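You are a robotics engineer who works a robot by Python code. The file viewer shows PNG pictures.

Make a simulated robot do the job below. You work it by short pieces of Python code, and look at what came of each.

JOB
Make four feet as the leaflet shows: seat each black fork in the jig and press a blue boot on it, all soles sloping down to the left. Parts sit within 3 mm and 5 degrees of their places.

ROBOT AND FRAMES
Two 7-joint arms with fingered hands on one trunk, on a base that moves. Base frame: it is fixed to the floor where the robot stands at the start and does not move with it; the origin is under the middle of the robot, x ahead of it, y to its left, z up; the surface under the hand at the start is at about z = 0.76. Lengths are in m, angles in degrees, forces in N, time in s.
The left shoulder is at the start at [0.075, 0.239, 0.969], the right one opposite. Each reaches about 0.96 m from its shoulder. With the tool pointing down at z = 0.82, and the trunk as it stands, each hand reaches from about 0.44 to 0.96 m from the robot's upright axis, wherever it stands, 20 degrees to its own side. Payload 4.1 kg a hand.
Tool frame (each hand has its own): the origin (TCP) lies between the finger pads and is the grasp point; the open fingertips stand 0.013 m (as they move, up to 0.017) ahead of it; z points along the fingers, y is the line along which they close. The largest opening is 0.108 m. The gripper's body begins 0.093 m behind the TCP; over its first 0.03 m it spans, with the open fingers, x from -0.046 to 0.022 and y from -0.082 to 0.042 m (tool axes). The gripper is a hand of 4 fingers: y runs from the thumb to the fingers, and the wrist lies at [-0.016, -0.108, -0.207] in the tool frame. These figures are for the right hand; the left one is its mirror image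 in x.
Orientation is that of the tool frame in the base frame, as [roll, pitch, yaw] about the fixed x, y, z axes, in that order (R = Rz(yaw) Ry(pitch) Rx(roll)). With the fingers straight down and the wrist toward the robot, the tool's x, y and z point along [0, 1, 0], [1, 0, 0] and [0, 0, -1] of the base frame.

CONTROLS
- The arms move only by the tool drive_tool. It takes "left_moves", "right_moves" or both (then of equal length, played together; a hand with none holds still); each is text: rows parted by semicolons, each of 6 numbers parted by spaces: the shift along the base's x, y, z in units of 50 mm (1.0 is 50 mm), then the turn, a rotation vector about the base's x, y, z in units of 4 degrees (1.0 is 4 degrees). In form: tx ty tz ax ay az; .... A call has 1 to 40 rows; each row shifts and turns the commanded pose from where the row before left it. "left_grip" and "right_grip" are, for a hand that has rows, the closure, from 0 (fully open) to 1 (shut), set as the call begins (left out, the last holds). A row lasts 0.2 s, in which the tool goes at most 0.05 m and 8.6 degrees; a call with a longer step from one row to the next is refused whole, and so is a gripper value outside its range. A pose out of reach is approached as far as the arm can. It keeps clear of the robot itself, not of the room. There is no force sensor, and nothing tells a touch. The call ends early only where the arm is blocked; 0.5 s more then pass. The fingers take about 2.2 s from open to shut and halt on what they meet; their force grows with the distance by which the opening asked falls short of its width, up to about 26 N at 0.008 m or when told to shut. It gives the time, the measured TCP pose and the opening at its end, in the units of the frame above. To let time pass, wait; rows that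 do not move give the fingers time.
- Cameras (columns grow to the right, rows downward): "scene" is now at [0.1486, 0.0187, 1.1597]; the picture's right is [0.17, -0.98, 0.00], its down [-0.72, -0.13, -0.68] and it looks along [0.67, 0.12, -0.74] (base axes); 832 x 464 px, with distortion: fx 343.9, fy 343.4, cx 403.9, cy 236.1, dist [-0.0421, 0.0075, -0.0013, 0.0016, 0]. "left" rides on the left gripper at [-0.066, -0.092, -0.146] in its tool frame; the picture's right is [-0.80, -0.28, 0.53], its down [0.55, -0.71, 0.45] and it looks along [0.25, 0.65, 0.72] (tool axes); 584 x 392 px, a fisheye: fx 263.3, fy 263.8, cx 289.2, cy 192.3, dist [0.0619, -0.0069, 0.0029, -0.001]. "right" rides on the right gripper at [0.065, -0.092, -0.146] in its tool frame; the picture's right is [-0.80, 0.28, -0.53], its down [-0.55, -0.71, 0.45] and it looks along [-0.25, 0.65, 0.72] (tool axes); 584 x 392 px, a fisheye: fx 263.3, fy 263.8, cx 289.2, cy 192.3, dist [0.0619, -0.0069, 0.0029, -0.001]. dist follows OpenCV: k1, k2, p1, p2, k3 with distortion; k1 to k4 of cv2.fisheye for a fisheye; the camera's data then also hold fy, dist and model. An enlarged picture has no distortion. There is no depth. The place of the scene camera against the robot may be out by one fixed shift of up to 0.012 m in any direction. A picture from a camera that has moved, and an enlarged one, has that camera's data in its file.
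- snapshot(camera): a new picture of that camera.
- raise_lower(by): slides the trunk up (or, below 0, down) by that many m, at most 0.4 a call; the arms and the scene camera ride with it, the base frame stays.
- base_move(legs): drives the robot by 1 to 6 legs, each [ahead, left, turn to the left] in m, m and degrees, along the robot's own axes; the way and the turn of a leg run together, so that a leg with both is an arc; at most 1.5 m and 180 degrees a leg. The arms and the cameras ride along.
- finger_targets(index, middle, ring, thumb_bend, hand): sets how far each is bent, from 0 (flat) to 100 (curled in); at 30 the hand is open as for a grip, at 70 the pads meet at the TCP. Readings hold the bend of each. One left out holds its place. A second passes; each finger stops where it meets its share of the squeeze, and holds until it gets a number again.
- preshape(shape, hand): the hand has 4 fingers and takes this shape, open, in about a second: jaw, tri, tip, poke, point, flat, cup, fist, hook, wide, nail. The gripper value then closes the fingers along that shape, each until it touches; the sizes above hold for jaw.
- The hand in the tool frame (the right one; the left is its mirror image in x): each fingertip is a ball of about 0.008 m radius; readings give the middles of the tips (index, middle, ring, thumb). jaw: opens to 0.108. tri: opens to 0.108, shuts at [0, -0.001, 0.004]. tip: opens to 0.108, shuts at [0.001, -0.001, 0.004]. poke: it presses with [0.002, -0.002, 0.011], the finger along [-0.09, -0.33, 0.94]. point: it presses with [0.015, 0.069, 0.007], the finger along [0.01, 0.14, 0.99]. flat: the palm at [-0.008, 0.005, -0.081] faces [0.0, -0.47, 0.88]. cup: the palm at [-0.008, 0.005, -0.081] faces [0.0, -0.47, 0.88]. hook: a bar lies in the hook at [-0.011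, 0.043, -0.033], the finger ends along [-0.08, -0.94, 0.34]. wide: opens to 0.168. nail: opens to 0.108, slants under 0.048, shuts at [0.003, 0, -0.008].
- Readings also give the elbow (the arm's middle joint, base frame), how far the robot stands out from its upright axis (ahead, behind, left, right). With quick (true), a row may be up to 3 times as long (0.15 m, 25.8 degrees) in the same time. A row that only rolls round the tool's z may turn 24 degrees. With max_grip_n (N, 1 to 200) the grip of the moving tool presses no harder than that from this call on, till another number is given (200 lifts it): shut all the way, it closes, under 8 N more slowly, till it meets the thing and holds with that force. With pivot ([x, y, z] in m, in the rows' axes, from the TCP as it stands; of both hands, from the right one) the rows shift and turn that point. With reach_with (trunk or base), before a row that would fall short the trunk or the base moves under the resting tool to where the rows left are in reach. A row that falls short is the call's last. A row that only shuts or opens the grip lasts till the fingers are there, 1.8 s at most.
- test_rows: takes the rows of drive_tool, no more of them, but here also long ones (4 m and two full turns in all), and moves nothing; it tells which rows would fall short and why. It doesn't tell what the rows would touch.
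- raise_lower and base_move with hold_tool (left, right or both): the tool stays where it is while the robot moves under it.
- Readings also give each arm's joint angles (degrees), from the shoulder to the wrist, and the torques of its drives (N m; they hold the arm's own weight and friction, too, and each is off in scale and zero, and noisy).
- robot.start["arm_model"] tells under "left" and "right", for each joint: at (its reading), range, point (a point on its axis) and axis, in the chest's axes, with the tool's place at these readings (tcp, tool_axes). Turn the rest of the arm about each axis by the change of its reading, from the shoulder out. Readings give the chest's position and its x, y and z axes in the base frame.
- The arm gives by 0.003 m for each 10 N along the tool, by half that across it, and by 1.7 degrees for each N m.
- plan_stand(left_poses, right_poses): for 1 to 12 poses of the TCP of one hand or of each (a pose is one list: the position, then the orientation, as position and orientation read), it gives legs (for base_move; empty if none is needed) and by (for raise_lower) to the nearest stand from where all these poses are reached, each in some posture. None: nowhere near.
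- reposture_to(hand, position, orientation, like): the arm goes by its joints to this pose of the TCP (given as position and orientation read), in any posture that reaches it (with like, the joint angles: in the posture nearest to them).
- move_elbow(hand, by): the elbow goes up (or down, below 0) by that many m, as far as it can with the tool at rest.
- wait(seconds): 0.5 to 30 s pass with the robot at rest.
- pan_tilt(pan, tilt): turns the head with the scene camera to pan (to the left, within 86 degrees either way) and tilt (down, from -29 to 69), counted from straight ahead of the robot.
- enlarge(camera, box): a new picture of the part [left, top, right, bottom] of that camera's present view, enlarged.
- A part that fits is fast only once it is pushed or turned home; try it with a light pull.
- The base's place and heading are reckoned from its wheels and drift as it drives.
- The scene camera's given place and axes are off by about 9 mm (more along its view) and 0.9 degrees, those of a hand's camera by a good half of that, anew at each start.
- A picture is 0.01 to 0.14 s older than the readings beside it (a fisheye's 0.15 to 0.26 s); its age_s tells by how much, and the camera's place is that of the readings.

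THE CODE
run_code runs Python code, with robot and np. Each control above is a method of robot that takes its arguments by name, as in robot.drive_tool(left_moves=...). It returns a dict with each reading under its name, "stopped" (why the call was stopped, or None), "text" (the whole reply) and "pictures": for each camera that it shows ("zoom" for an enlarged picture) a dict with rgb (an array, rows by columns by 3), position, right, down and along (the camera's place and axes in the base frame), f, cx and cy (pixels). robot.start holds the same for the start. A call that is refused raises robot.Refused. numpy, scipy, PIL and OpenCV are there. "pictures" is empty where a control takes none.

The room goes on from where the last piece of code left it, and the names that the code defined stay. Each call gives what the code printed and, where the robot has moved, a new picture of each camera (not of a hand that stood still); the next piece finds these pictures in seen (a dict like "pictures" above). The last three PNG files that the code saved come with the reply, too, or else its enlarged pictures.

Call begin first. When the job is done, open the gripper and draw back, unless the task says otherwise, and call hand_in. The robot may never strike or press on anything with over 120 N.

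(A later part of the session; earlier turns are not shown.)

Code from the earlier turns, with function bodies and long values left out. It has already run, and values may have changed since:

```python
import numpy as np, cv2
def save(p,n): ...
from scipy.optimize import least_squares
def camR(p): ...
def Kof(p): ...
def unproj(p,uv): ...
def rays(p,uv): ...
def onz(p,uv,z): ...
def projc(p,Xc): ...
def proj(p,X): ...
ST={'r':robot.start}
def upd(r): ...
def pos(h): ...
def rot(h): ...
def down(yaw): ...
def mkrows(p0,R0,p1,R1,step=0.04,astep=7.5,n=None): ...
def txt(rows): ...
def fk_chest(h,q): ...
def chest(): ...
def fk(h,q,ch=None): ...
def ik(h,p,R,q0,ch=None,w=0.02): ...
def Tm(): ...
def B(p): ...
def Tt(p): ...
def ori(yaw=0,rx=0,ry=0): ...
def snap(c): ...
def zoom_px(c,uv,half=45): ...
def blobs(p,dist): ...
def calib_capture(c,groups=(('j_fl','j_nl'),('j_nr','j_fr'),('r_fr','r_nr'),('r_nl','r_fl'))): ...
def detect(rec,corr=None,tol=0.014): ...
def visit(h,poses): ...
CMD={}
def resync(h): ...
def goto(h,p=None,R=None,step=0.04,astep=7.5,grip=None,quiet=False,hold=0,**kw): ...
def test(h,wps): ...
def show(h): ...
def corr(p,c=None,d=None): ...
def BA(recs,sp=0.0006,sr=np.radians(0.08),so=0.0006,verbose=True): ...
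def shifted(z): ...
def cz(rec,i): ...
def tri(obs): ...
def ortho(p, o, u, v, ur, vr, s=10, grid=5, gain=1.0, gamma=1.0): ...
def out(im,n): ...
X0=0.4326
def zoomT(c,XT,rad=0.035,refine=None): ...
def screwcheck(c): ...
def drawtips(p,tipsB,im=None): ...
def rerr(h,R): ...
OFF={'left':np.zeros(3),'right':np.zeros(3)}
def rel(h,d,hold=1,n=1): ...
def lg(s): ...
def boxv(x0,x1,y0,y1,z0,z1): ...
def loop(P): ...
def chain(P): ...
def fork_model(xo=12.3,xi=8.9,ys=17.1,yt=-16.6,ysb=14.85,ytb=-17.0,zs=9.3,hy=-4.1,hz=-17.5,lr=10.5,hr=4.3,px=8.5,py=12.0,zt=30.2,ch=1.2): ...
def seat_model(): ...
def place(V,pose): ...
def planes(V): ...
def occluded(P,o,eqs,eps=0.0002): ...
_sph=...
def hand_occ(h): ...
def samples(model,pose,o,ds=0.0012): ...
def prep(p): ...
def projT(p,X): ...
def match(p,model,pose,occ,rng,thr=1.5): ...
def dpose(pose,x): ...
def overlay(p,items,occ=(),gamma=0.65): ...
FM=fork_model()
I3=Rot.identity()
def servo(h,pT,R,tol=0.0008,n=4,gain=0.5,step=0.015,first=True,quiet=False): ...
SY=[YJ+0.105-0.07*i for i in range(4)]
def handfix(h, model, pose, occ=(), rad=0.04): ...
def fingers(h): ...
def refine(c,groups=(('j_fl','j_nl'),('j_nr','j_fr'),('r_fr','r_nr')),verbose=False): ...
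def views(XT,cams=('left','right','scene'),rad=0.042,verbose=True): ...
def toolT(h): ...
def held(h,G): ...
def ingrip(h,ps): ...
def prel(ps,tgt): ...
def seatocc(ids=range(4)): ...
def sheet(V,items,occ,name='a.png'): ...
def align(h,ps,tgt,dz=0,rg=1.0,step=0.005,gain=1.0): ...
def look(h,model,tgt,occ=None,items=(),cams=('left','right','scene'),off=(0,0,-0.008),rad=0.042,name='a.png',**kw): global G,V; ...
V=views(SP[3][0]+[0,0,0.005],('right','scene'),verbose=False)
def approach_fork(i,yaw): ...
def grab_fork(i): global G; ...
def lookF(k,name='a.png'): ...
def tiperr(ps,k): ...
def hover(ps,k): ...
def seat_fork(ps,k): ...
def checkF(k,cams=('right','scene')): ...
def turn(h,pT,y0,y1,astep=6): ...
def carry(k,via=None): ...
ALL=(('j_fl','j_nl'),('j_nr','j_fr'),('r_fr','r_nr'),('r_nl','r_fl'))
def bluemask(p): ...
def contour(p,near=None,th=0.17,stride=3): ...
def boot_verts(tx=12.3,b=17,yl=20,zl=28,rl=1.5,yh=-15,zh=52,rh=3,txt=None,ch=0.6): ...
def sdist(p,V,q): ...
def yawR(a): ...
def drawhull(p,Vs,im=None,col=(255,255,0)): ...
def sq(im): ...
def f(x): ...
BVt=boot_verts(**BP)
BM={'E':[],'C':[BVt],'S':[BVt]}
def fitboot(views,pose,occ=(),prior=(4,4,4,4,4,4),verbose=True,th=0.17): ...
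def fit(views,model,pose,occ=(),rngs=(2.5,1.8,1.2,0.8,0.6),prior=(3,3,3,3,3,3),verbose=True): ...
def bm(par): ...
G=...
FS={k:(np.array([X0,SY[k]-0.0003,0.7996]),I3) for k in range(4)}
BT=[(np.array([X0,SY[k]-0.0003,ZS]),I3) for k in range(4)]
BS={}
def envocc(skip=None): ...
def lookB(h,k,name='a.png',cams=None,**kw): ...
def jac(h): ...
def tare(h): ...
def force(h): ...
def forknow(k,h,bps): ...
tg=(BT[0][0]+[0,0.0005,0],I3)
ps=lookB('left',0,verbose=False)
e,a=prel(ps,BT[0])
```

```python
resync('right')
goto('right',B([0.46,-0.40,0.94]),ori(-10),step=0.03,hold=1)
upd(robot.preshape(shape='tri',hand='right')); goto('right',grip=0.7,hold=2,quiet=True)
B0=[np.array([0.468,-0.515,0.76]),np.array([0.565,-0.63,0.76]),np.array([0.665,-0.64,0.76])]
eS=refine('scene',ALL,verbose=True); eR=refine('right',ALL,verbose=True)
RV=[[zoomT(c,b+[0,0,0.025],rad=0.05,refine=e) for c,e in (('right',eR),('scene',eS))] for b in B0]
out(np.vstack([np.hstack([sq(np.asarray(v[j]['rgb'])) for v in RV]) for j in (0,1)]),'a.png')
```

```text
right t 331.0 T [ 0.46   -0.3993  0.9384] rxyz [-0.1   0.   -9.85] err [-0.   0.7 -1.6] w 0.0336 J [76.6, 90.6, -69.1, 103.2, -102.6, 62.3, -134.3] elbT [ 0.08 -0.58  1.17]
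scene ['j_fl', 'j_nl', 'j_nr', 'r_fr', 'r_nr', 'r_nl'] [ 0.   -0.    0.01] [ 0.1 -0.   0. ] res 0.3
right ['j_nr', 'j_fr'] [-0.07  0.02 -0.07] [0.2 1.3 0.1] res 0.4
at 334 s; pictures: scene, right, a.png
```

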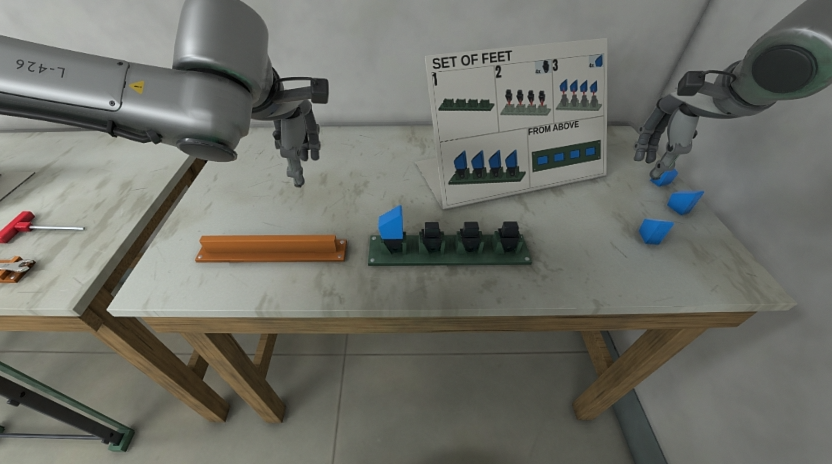

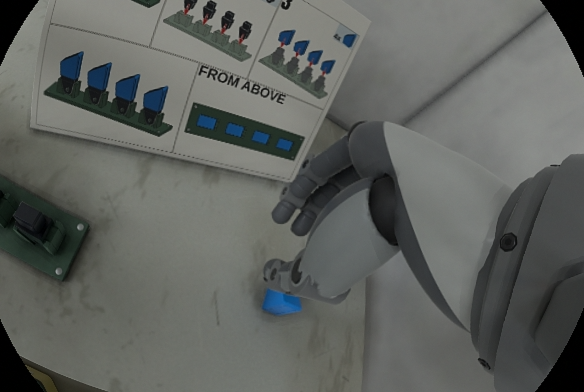

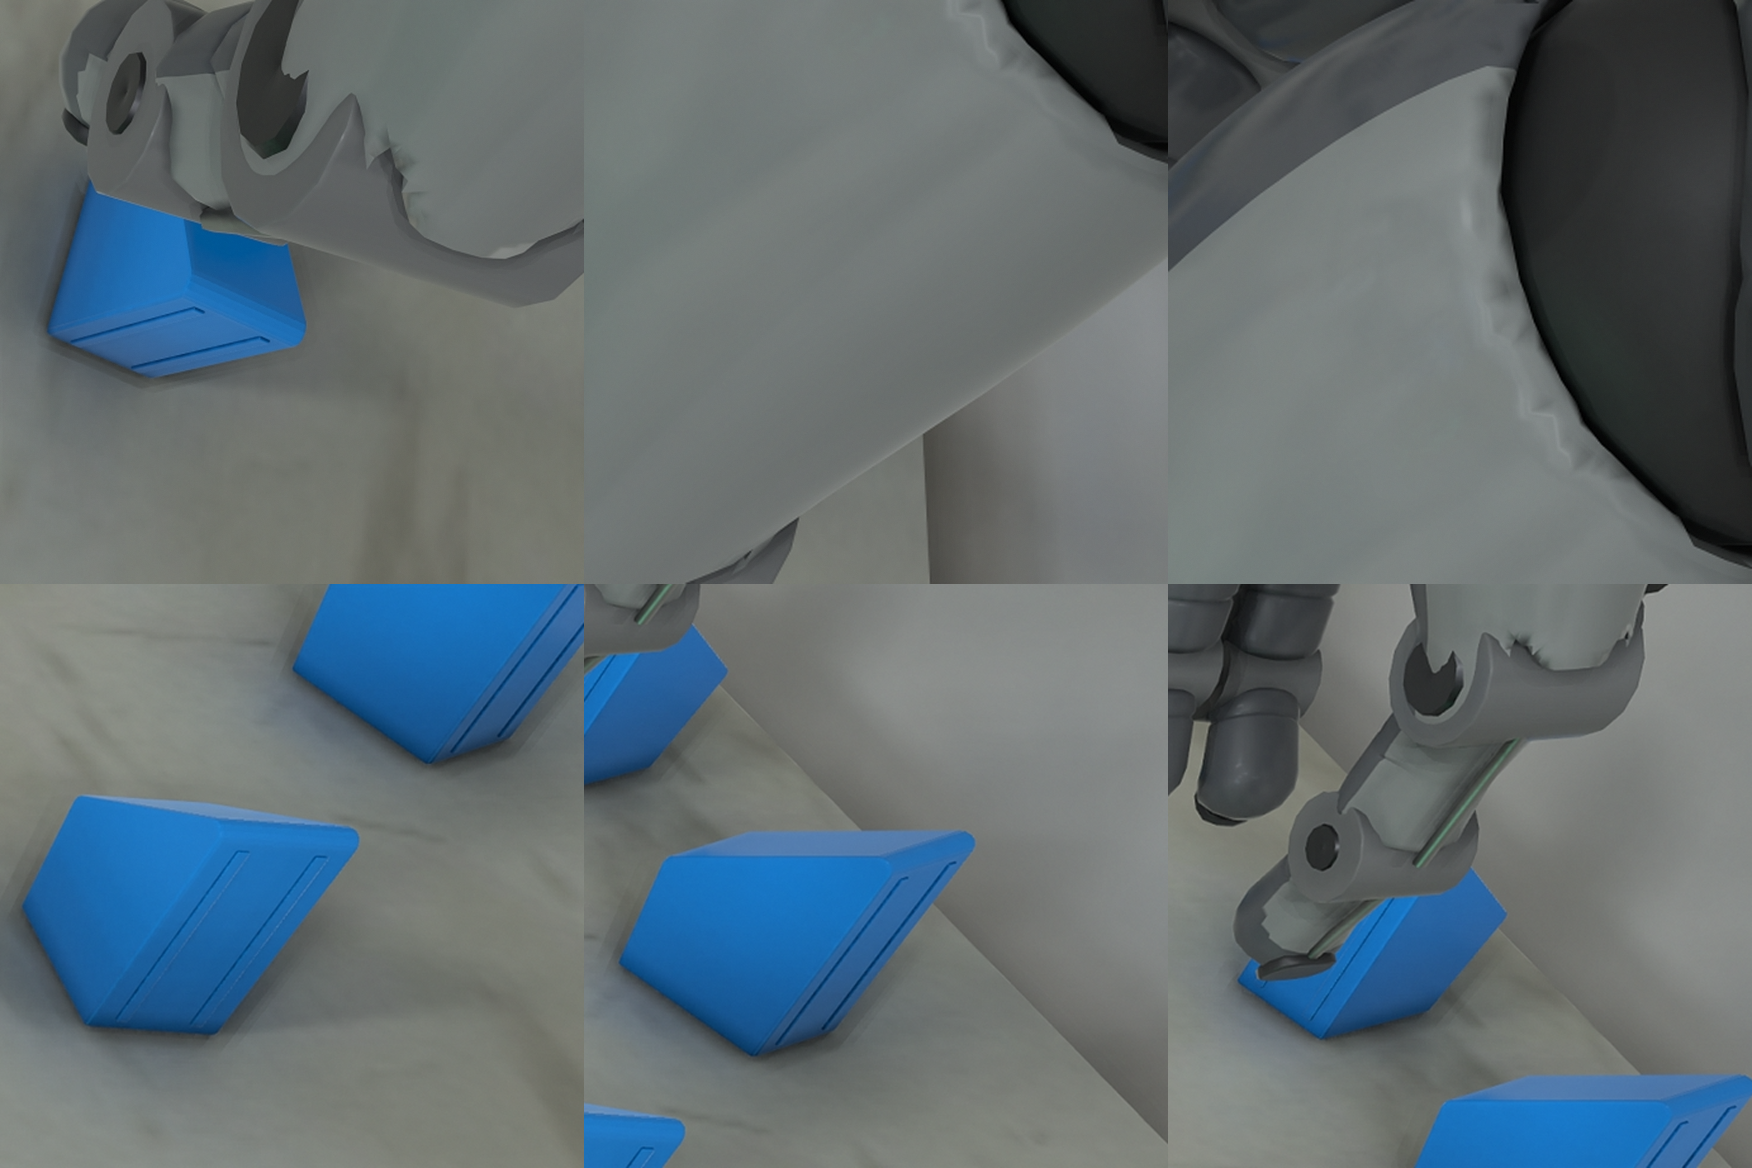

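```python
print(test('right',[(B([0.40,-0.47,0.95]),ori(-60))])[:200])
goto('right',B([0.40,-0.47,0.95]),ori(-60),step=0.03,astep=6,hold=2); upd(robot.wait(seconds=0.5))
eS=refine('scene',ALL,verbose=True); eR=refine('right',ALL,verbose=True)
RV=[[zoomT(c,b+[0,0,0.025],rad=0.05,refine=e) for c,e in (('right',eR),('scene',eS))] for b in B0]
def findboot(vs,b0):
    Q=[contour(p,projT(p,b0+[0,0,0.025])[0],th=0.25) for p in vs]; best=[]
    for y0 in range(-180,180,30):
        f=lambda x: np.concatenate([sdist(p,place(BVt,(np.r_[x[:2]/1000,0.7601],yawR(x[2]))),q) for p,q in zip(vs,Q)])
        s=least_squares(f,[b0[0]*1000,b0[1]*1000,y0],loss='soft_l1',f_scale=0.5); best.append((round(s.cost,1),s.x.round(1)))
    best.sort(key=lambda t:t[0]); print(best[0],best[-1]); x=best[0][1]; return (np.r_[x[:2]/1000,0.7601],yawR(x[2]))
RB=[findboot(v,b) for v,b in zip(RV,B0)]
out(np.vstack([np.hstack([cv2.resize(sq(drawhull(v[j],[place(BVt,ps)])),(400,400)) for v,ps in zip(RV,RB)]) for j in (0,1)]),'a.png')
```

```text
every row is in reach
right fingertips at the last pose, as now bent (base frame): [[0.532, -0.359, 0.947], [0.519, -0.372, 0.947], [0.485, -0.362, 1.011], [0.49, -0.333, 0.948]]
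right t 336.4 T [ 0.3981 -0.4705  0.9518] rxyz [  0.     0.3  -59.75] err [-1.9 -0.5  1.8] w 0.0325 J [79.6, 92.7, -68.8, 108.0, -111.5, 93.2, -88.8] elbT [ 0.06 -0.58  1.18]
scene ['j_fl', 'j_nl', 'j_nr', 'r_fr', 'r_nr', 'r_nl'] [-0.   -0.01  0.01] [ 0. -0.  0.] res 0.3
right [] [0. 0. 0.] [0. 0. 0.] res None
(np.float64(31.1), array([ 463.8, -489.6,  -96.4])) (np.float64(698.5), array([ 465.4, -488.7,  133. ]))
(np.float64(8.9), array([ 550.5, -601.2,  -69.9])) (np.float64(1141.6), array([ 551.2, -607.1, -146.2]))
(np.float64(69.9), array([ 646.7, -611.5, -161. ])) (np.float64(798.7), array([ 631.3, -591.6,   36.5]))
at 337 s; pictures: scene, right, a.png
```

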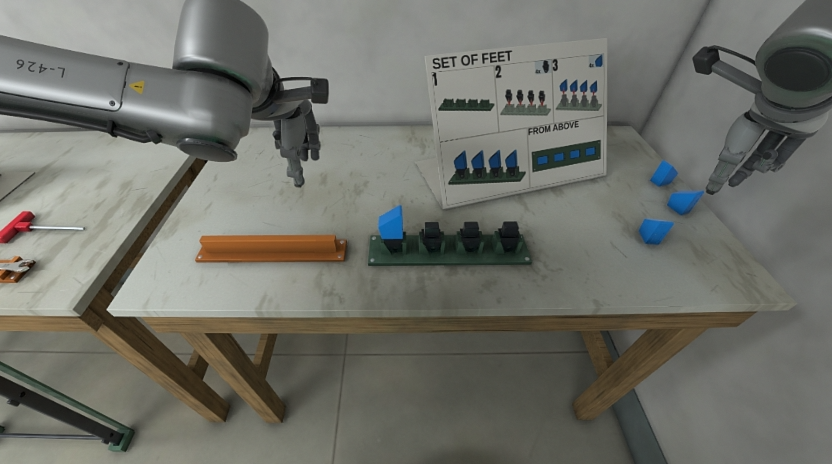

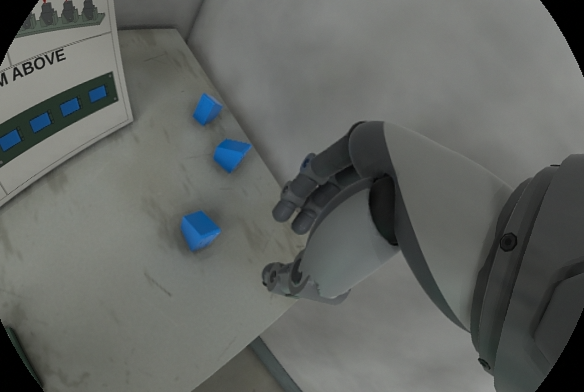

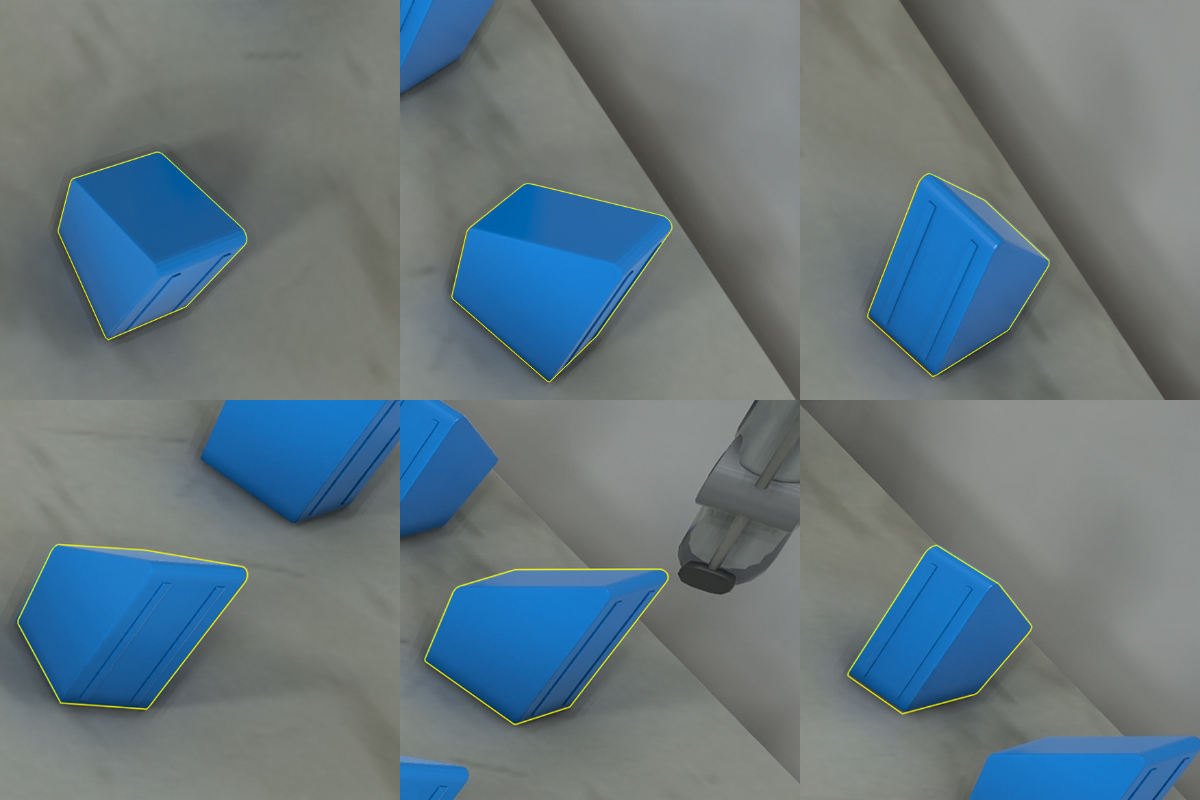

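```python
Sc=corr(snap('scene'),'scene')
print('baseboard foot',Tt(onz(Sc,[[612,395],[648,460]],0.0)),'top',Tt(onz(Sc,[[633,395],[667,460]],0.08)))
print('table edge',Tt(onz(Sc,[[633,127],[792,305]],0.76)),'leaflet',Tt(onz(Sc,[[444,209],[606,176]],0.76)))
Rc=corr(snap('right'),'right'); print('leaflet top right',tri([(Sc,(606,39)),(corr(seen['right'],'right'),(116,0))]))
def yawof(ps): return ps[1].as_rotvec(degrees=True)[2]
for ps,yw in ((RB[0],yawof(RB[0])),(RB[1],yawof(RB[1])),(RB[2],yawof(RB[2])+90)):
    t=test('right',[(B(ps[0]+[0,0,0.13]),ori(yw)),(B(ps[0]+[0,0,0.027]),ori(yw)),(B(ps[0]+[0,0,0.16]),ori(yw)),(B([X0,-0.35,0.92]),ori(-30)),(B([X0,SY[1],0.92]),ori(0)),(B([X0,SY[1],0.825]),ori(0))]); print(t.split('\n')[0][:300])
    q,e,m,el=ik('right',B(ps[0]+[0,0,0.027]),ori(yw),np.array(ST['r']['right_joint angles'])); print(q.round(0),round(e,3),round(m),Tt(fk('right',q)[2][3:]).round(2).tolist())
```

```text
baseboard foot [[ 0.4195 -0.7337  0.    ]
 [ 0.2164 -0.7657  0.    ]] top [[ 0.3904 -0.7572  0.08  ]
 [ 0.2004 -0.7734  0.08  ]]
table edge [[ 0.9163 -0.6771  0.76  ]
 [ 0.3008 -0.662   0.76  ]] leaflet [[ 0.5547 -0.0865  0.76  ]
 [ 0.6727 -0.4911  0.76  ]]
leaflet top right (array([ 0.6084, -0.3789,  1.0418]), array([52.66, 52.66]))
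every row is in reach
[  87.   69. -104.   80. -104.   86.  -54.] 0.0 29 [[0.2, -0.51, 1.15], [0.3, -0.5, 1.12], [0.46, -0.38, 0.99], [0.46, -0.41, 0.95]]
every row is in reach
[  78.   70.  -92.   57. -110.   66.  -97.] 0.0 49 [[0.19, -0.53, 1.11], [0.29, -0.56, 1.09], [0.5, -0.51, 0.99], [0.51, -0.54, 0.95]]
every row is in reach
[  73.   43.  -23.    8. -164.   64. -126.] 0.019 0 [[0.28, -0.41, 1.06], [0.37, -0.47, 1.03], [0.59, -0.51, 0.99], [0.6, -0.55, 0.95]]
at 337 s; pictures: scene
```

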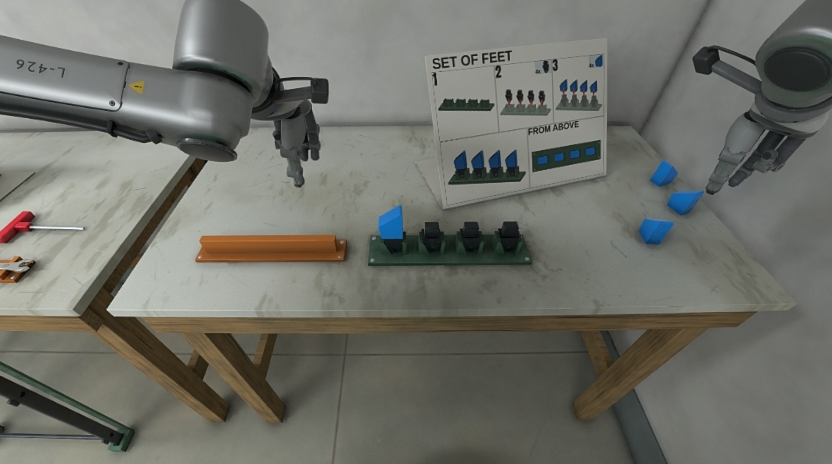

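```python
resync('left'); goto('left',B([0.50,0.21,0.93]),ori(-20),step=0.03,hold=1)
def approach_boot(h,ps,yw,grip=0.45,zg=0.027,off=(0,0)):
    R=ori(yw); p0=ps[0]+ps[1].apply([off[0],off[1],0])
    goto(h,B(p0+[0,0,0.125]),R,grip=grip,step=0.03,astep=6,hold=2,quiet=True); OFF[h]=CMD[h][0]-pos(h)
    z=zoomT(h,ps[0]+[0,0,0.025],rad=0.05)
    ps=fit([z],BM,ps,hand_occ(h),rngs=(4,2.5,1.8,1.2,0.8,0.6),prior=(3,3,0.3,0.1,0.1,3)); ps=(np.r_[ps[0][:2],0.7601],yawR(yawof(ps)))
    p0=ps[0]+ps[1].apply([off[0],off[1],0])
    servo(h,p0+[0,0,0.075],R,tol=0.0015,n=2)
    servo(h,p0+[0,0,zg],R,step=0.01)
    z=zoomT(h,ps[0]+[0,0,0.025],rad=0.05)
    p2=fit([z],BM,ps,hand_occ(h),prior=(1.5,1.5,0.7,0.2,0.2,1)); d=p2[1].inv().apply(Tt(pos(h))-p2[0])*1000; print('hand rel boot',d.round(1),'boot yaw',yawof(p2))
    out(overlay(z,[(BM,p2)],hand_occ(h)),'a.png'); return p2,d
resync('right')
pA,d=approach_boot('right',RB[0],yawof(RB[0])); show('right')
```

```text
left t 338.0 T [0.5039 0.2119 0.9321] rxyz [ -0.2    0.3  -20.15] err [3.9 1.9 2.1] w 0.0544 J [94.4, 74.8, -93.9, 121.6, 67.2, -49.3, 59.6] elbT [0.18 0.52 1.2 ]
fit dx [-0.29 -0.28  0.55  0.06 -0.02 -0.31] sd [0.16 0.15 0.38 0.12 0.12 0.43] n [184] rms 0.16
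right at [ 0.4642 -0.4908  0.8357] err [ 0.7 -1.   0.6] [-0.39  0.14 -0.25] off [-0.7 -0.1  1. ] w 0.057 J [72.9, 72.3, -73.3, 82.9, -116.6, 103.2, -60.3]
right at [ 0.4633 -0.4902  0.7863] err [-0.3 -0.3 -0.8] [-0.1   0.01  0.05] off [-0.8  0.9  0.8] w 0.057 J [69.0, 70.3, -74.3, 81.9, -118.2, 98.9, -58.2]
fit dx [ 1.    0.98 -0.13  0.01  0.07 -0.03] sd [0.23 0.23 0.48 0.22 0.24 0.48] n [126] rms 0.15
hand rel boot [ 1.4 -1.1 26.3] boot yaw -96.7404118707505
right t 344.7 T [ 0.4633 -0.4902  0.7863] rxyz [  0.    -0.1  -96.35] err [ 0.5 -1.1 -1.6] w 0.057 J [69.0, 70.3, -74.3, 81.9, -118.2, 98.9, -58.2] elbT [ 0.18 -0.54  1.09]
at 345 s; pictures: scene, right, left, a.png
```

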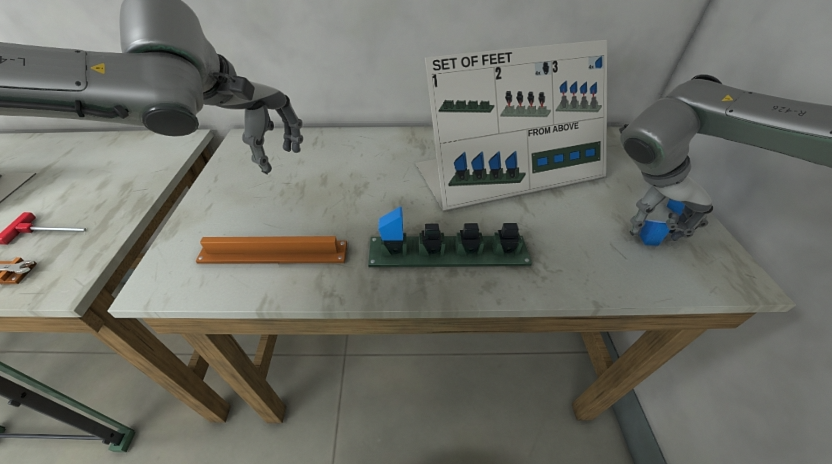

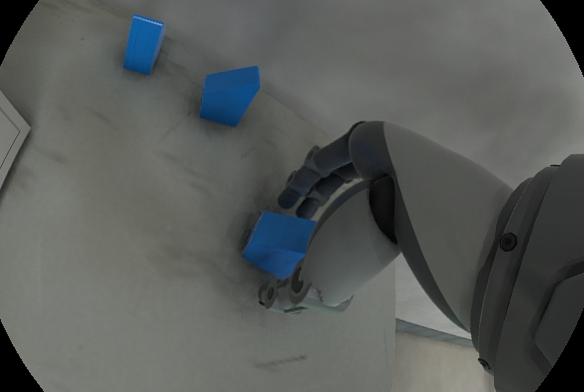

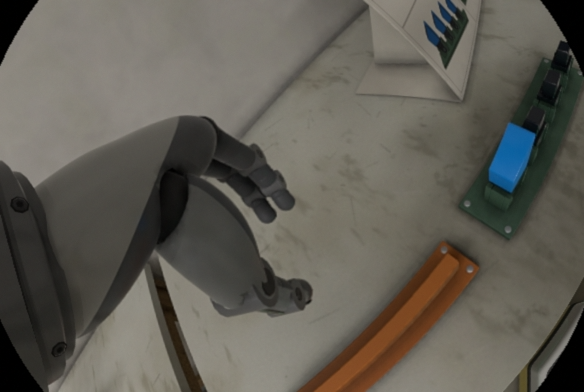

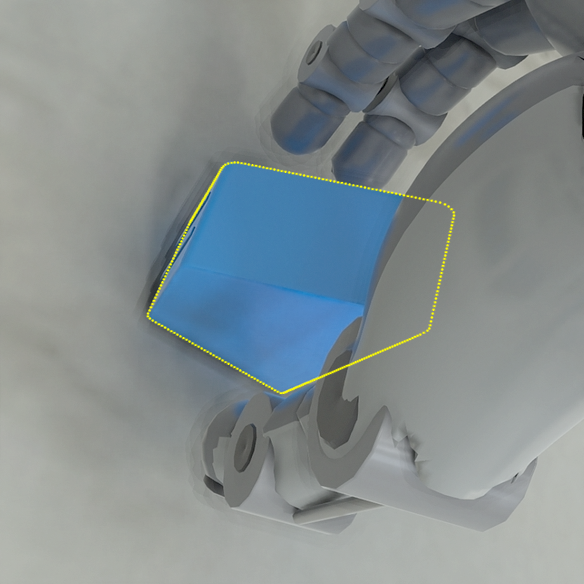

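```python
def grab_boot(h,ps,d,want=(0,0.3),pre=0.66):
    global G
    rel(h,ps[1].apply([(want[0]-d[0])*0.8,(want[1]-d[1])*0.8,0.4]))
    goto(h,grip=pre,quiet=True); goto(h,grip=1.0,max_grip_n=12,quiet=True,hold=1); fingers(h)
    goto(h,grip=1.0,max_grip_n=200,quiet=True,hold=2); fingers(h)
    G=ingrip(h,ps)
    goto(h,CMD[h][0]+[0,0,0.03],step=0.006,quiet=True); goto(h,CMD[h][0]+[0,0,0.11],step=0.02,hold=1); fingers(h)
def carry_boot(k):
    goto('right',B([X0,-0.33,0.925]),ori(-30),step=0.03,astep=6,quiet=True)
    goto('right',B([X0,SY[k],0.925]),ori(0),step=0.03,astep=6,hold=1)
    OFF['right']=CMD['right'][0]-pos('right')
    servo('right',[X0+0.0008,SY[k],0.842+0.027],ori(),tol=0.002,n=2)
    return lookB('right',k,rngs=(4,2.5,1.8,1.2,0.8,0.6))
grab_boot('right',pA,d)
ps=carry_boot(1)
```

```text
right w 0.024 bend [62.0, 62.0, 97.0, 61.0] tips [[10.2, 19.3, 4.1], [-9.1, 17.5, 3.7], [-27.2, -7.3, -62.6], [-0.9, -20.2, 2.5]]
right w 0.0212 bend [62.0, 62.0, 100.0, 61.0] tips [[9.0, 17.8, 4.2], [-10.4, 17.7, 3.8], [-26.6, -4.2, -71.3], [-1.3, -18.3, 3.0]]
right t 352.3 T [ 0.4638 -0.4901  0.9263] rxyz [  0.     0.   -96.35] err [-0.2 -2.  -2. ] w 0.0212 J [82.9, 75.6, -75.5, 82.8, -112.3, 108.3, -65.1] elbT [ 0.16 -0.54  1.16]
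right w 0.0212 bend [62.0, 62.0, 100.0, 61.0] tips [[8.7, 17.2, 4.6], [-10.4, 17.7, 3.8], [-26.6, -4.2, -71.3], [-1.3, -18.3, 3.0]]
right t 357.9 T [ 0.4337 -0.0474  0.9234] rxyz [ 0.2   0.   -0.25] err [ 1.1  0.8 -1.6] w 0.0212 J [92.0, 48.3, -71.9, 109.4, -115.5, 84.1, -98.2] elbT [ 0.28 -0.39  1.16]
right at [ 0.4323 -0.0489  0.8688] err [-1.1 -0.6 -0.2] [ 0.2  -0.3  -0.35] off [-1.1 -0.8  1.6] w 0.0212 J [87.8, 46.9, -74.9, 110.9, -121.8, 81.9, -94.9]
fit dx [-0.15 -0.23  1.27  0.1   1.54 -1.77] sd [0.13 0.17 0.13 0.43 0.21 0.27] n [163, 93, 74] rms 0.29
rel (array([-0.42,  0.43, 33.74]), array([ 0.21,  1.24, -2.51])) G [ 0.7 -0.2 26.2] [ 0.   1.5 -2.2] w 0.0212 hand err [ 0.   0.2 -1.8]
at 360 s; pictures: scene, right, a.png
```

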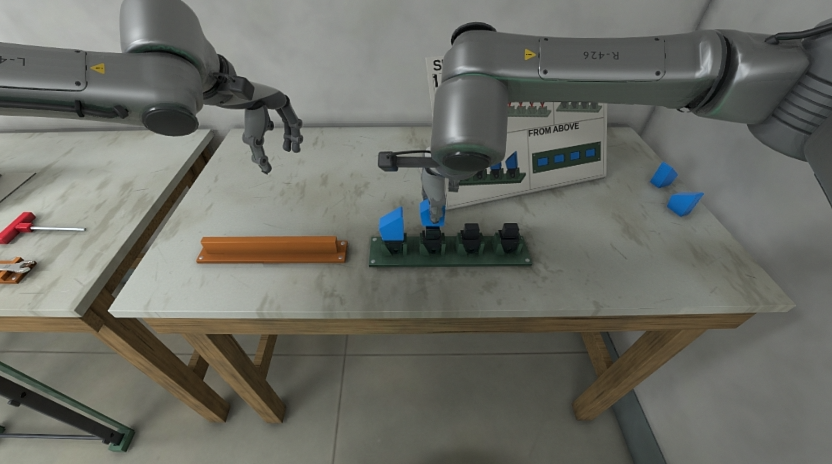

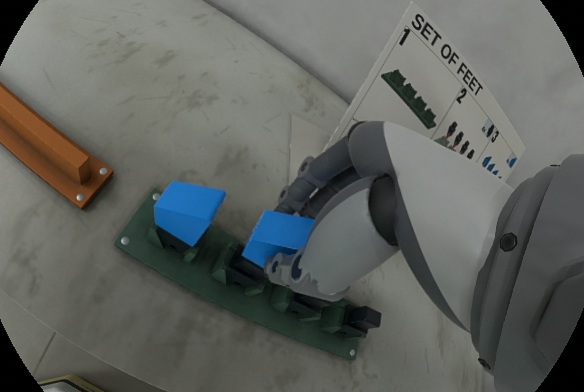

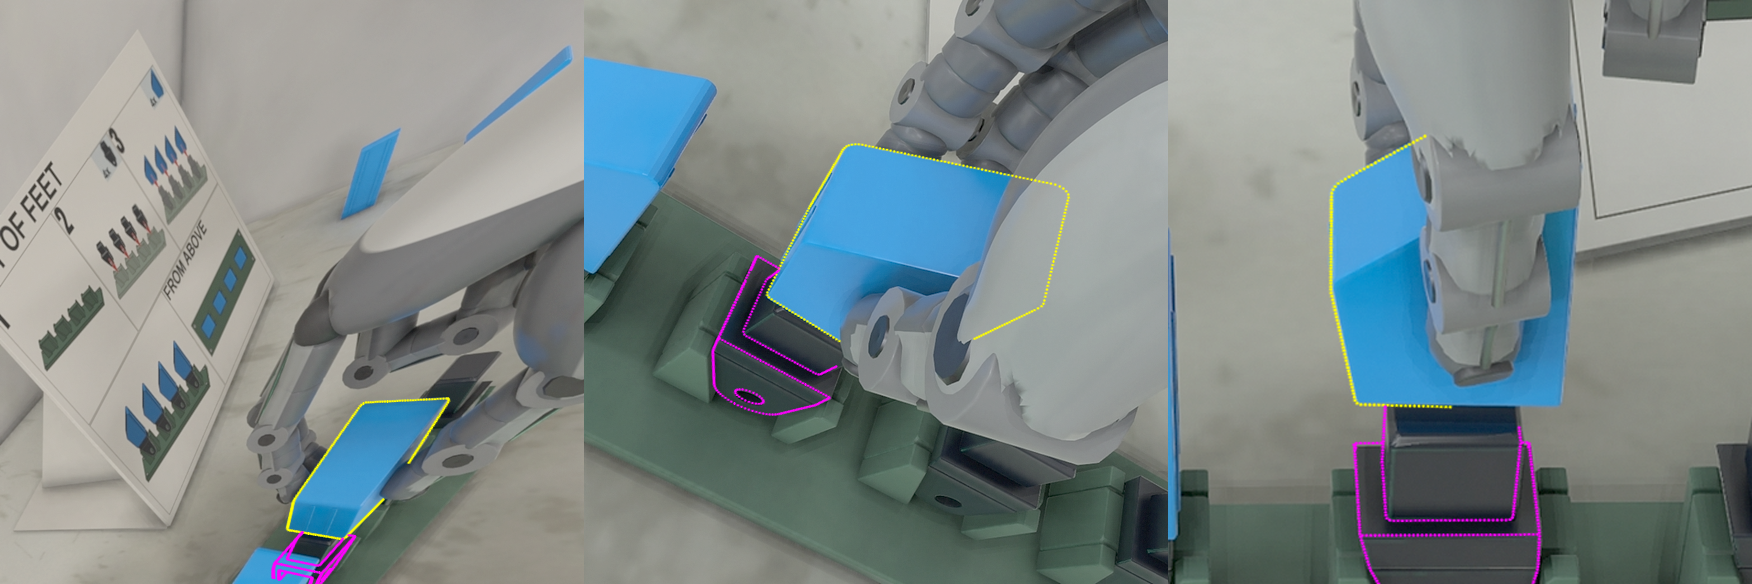

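```python
def hand_occ(h):
    tp=np.array(ST['r'][h+'_fingertips']); m=1 if h=='left' else -1; O=[]
    def cap(a,ra,b,rb): O.append(Tt(pos(h)+rot(h).apply(np.vstack([a+ra*_sph,b+rb*_sph]))))
    for t in tp[:3]:
        if t[2]>-0.02: cap(t,0.0085,t+[0,0.012,-0.02],0.011); cap(t+[0,0.012,-0.02],0.011,np.array([t[0],0.045,-0.07]),0.014)
    t=tp[3]; k1=t+[m*0.001,-0.018,-0.016]; k2=np.array([m*0.004,-0.052,-0.045]); k3=np.array([m*0.008,-0.04,-0.09])
    cap(t,0.009,k1,0.012); cap(k1,0.012,k2,0.017); cap(k2,0.018,k3,0.032); return O
goto('left',B([0.50,0.14,0.94]),ori(-40),step=0.03,hold=1)
def start_boot(h,ps,k):
    for it in range(4):
        align(h,ps,BT[k],dz=0.024,rg=0.9 if it==0 else 0.6,step=0.003,gain=1 if it==0 else 0.6); ps=lookB(h,k,verbose=False); e,a=prel(ps,BT[k])
        if np.abs(e[:2]).max()<0.9 and np.abs(a).max()<1.5: break
    else: return ps,False
    tare(h)
    align(h,ps,BT[k],dz=0.014,rg=0.5,step=0.002,gain=0.5); ps=lookB(h,k,'b.png',verbose=False); print('F',force(h))
    return ps,abs(prel(ps,BT[k])[0][2]-14)<2.5
ps,ok=start_boot('right',ps,1); print(ok)
```

```text
left t 360.9 T [0.5021 0.1406 0.9414] rxyz [ -0.3    0.1  -40.15] err [2.1 0.6 1.4] w 0.0544 J [97.7, 68.2, -92.5, 117.8, 79.8, -43.3, 38.8] elbT [0.21 0.49 1.21]
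rel (array([-0.66, -0.23, 25.43]), array([0.83, 0.3 , 0.91])) G [ 0.7 -1.2 27. ] [ 0.8  1.7 -1. ] w 0.0206 hand err [ 0.3 -0.   0.4]
rel (array([-0.87,  0.27, 12.8 ]), array([1.03, 0.2 , 1.86])) G [ 1.2 -1.  27.3] [1.5 1.5 0.4] w 0.0202 hand err [-0.3 -0.1 -0.4]
F [ 0.3 -0.1  0.1]
True
at 364 s; pictures: scene, right, left, a.png, b.png
```

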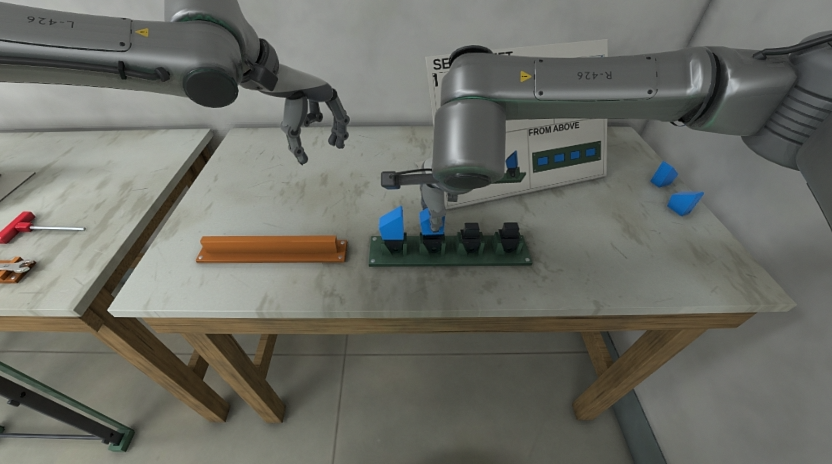

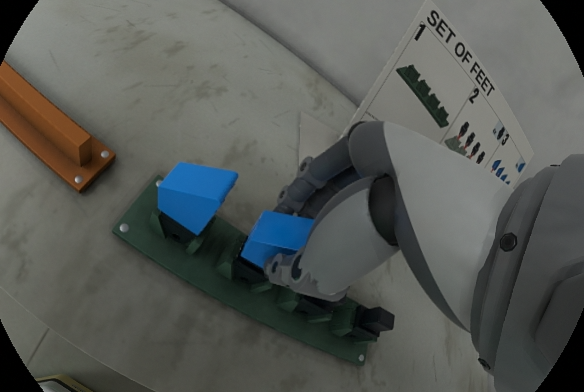

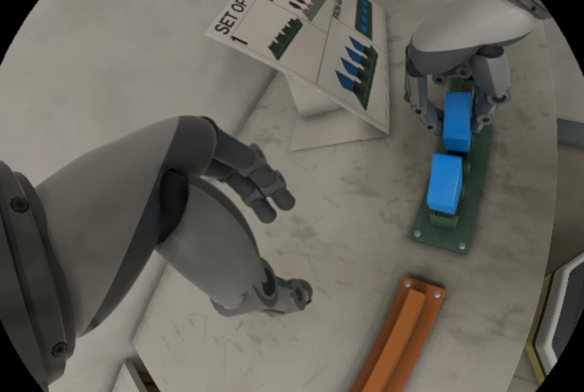

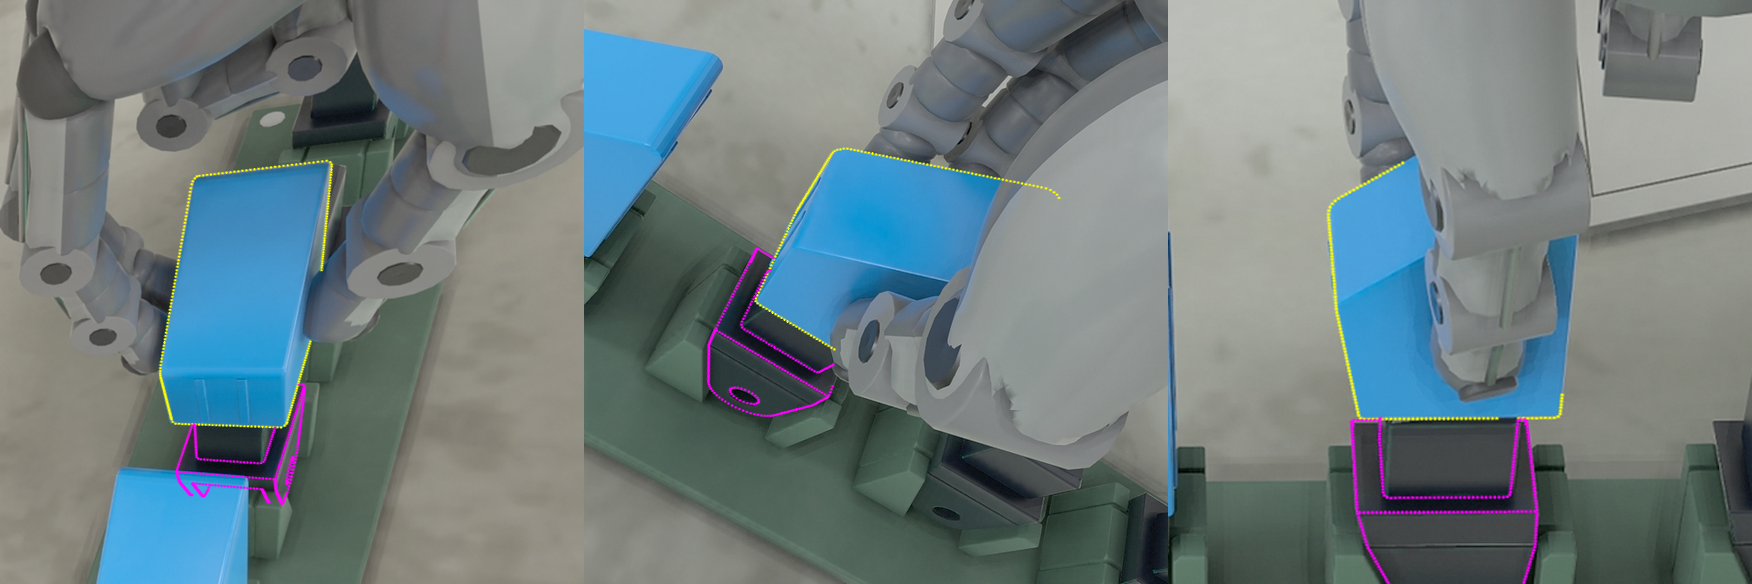

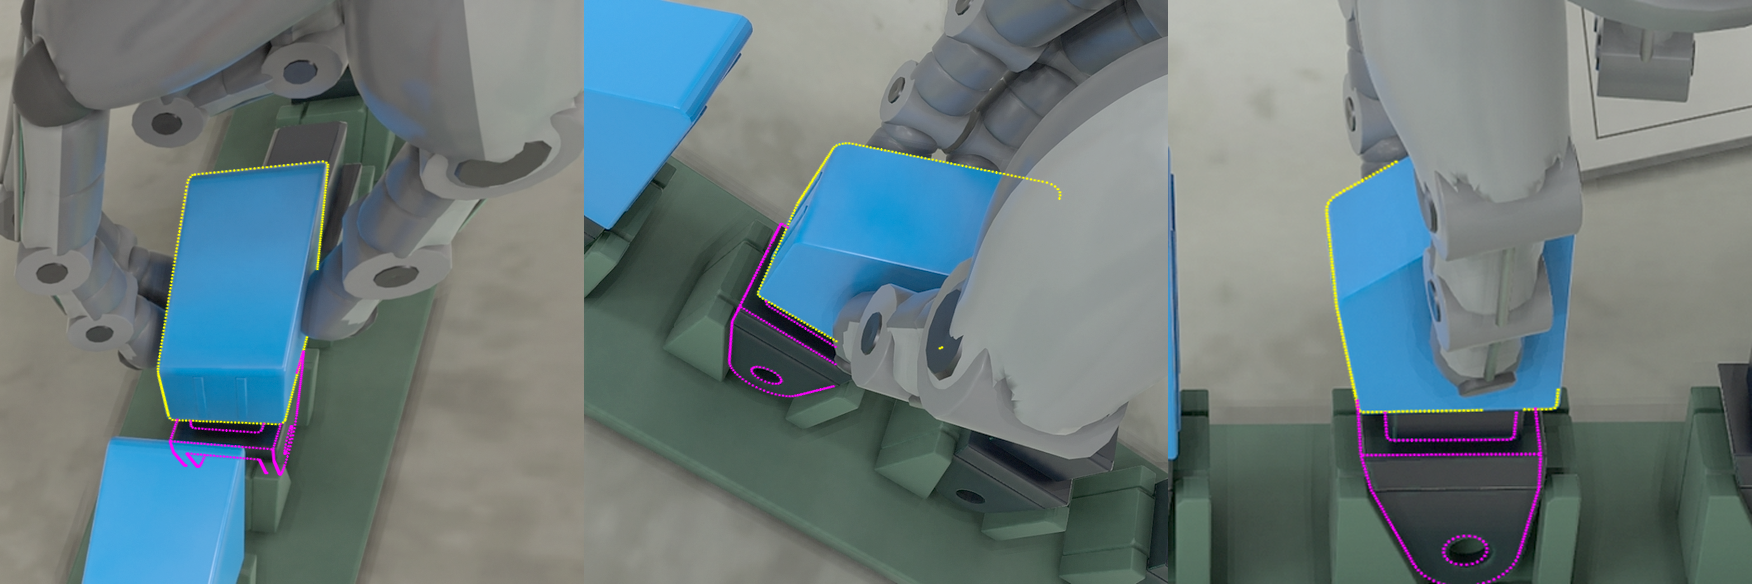

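```python
def press_boot(h,ps,k):
    align(h,ps,BT[k],dz=0.006,rg=0.6,step=0.002,gain=0.6); ps=lookB(h,k,verbose=False); print('F',force(h))
    if prel(ps,BT[k])[0][2]>9: return ps,0,False
    align(h,ps,BT[k],dz=-0.0015,rg=0.5,step=0.002,gain=0.6); ps=lookB(h,k,verbose=False); print('F',force(h))
    tot=0
    for i in range(4):
        rel(h,[0,0,-3],n=3); tot+=3; F=force(h); print('F',F)
        if F[2]>19: break
    ps=lookB(h,k,verbose=False); e,a=prel(ps,BT[k]); return ps,tot,(e[2]<0.5 and np.abs(a).max()<3)
ps,tot,ok=press_boot('right',ps,1); print(tot,ok)
```

```text
rel (array([-0.25,  0.73,  6.36]), array([-0.21, -0.18,  1.  ])) G [ 1.  -1.4 26.8] [1.  1.5 0.6] w 0.0202 hand err [ 0.1  0.8 -0.5]
F [-0.4 -0.1  1.5]
rel (array([ 0.04,  1.01, -0.68]), array([0.7 , 0.21, 0.16])) G [ 1.5 -1.5 26.7] [2.  1.8 0.3] w 0.0205 hand err [0.3 1.  0.2]
F [-0.5 -0.8  3.9]
F [-0.5  0.   8.2]
F [-1.  -0.3 13.5]
F [-1.8 -3.4 17.3]
F [-2.4 -2.1 25.5]
rel (array([ 0.28,  0.34, -1.19]), array([ 0.27,  0.73, -1.44])) G [ 0.3 -1.8 26. ] [ 1.2  2.7 -1.5] w 0.0217 hand err [ 0.6  1.5 11. ]
12 True
at 373 s; pictures: scene, right, a.png
```

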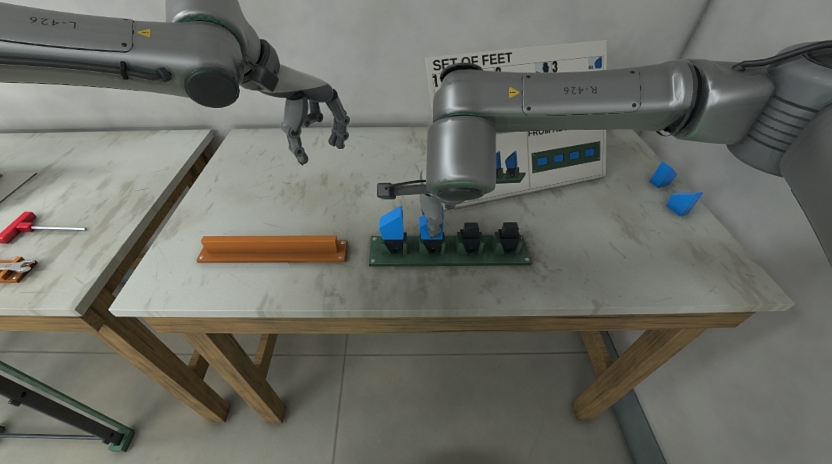

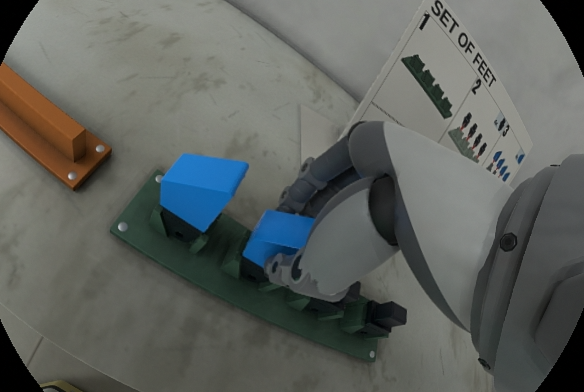

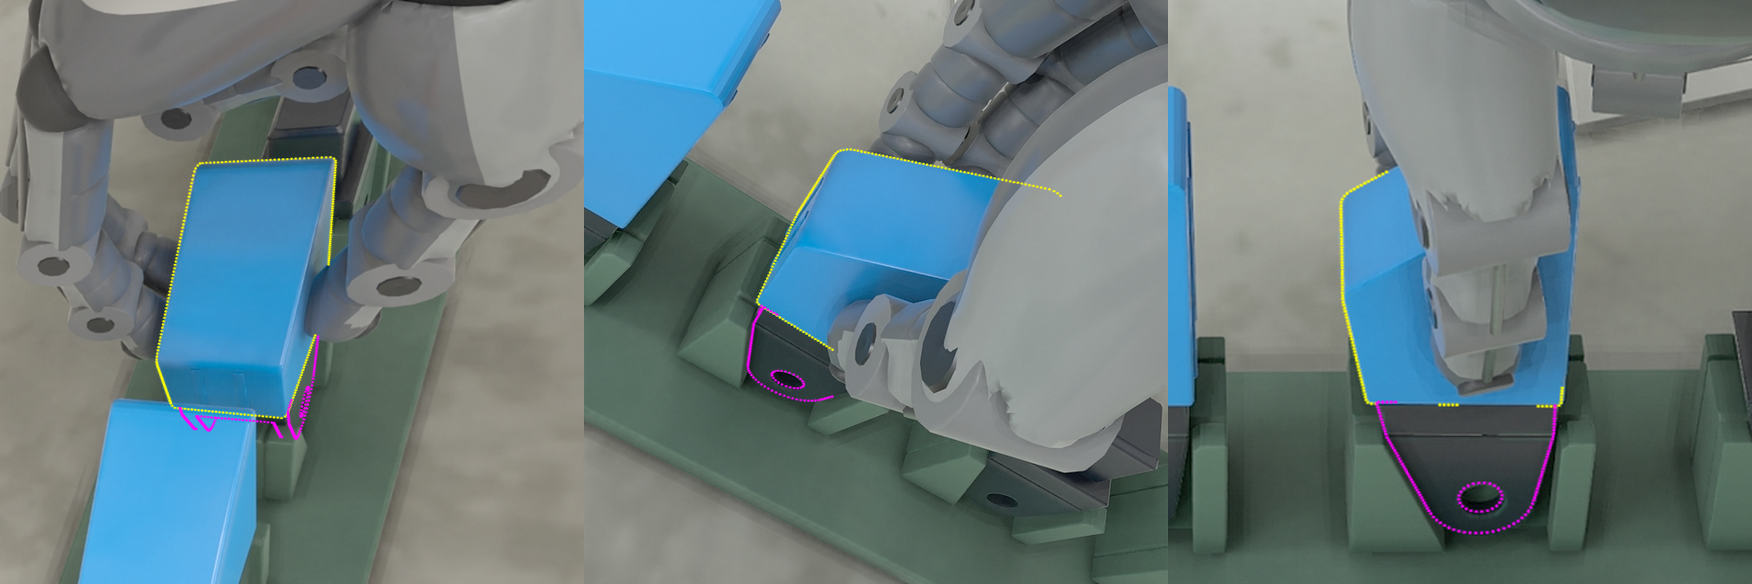

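```python
def pull_test(h,k,tot):
    rel(h,[0,0,tot+1.5+4],n=8); ps=lookB(h,k,verbose=False,name='b.png'); print('F',force(h),'fork',forknow(k,h,ps)); return ps
ps=pull_test('right',1,tot)
```

```text
rel (array([-0.25, -0.51,  3.35]), array([-0.4 ,  0.75, -2.23])) G [ 1.  -1.4 26. ] [ 0.9  2.4 -2. ] w 0.02 hand err [-0.1  0.  -2. ]
fit dx [-0.25  0.46  2.76 -0.2   1.45 -0.66] sd [0.14 0.15 0.37 0.49 0.56 0.45] n [114, 99, 64] rms 0.29
fit dx [ 0.19 -0.66  0.04 -0.55 -0.9   0.23] sd [0.12 0.14 0.24 0.47 0.43 0.44] n [105, 58, 87] rms 0.23
F [-1.   0.7  1.4] fork [array([-0.25,  0.46,  2.76]), array([-0.18, -1.24,  3.39])]
at 375 s; pictures: scene, right, b.png
```

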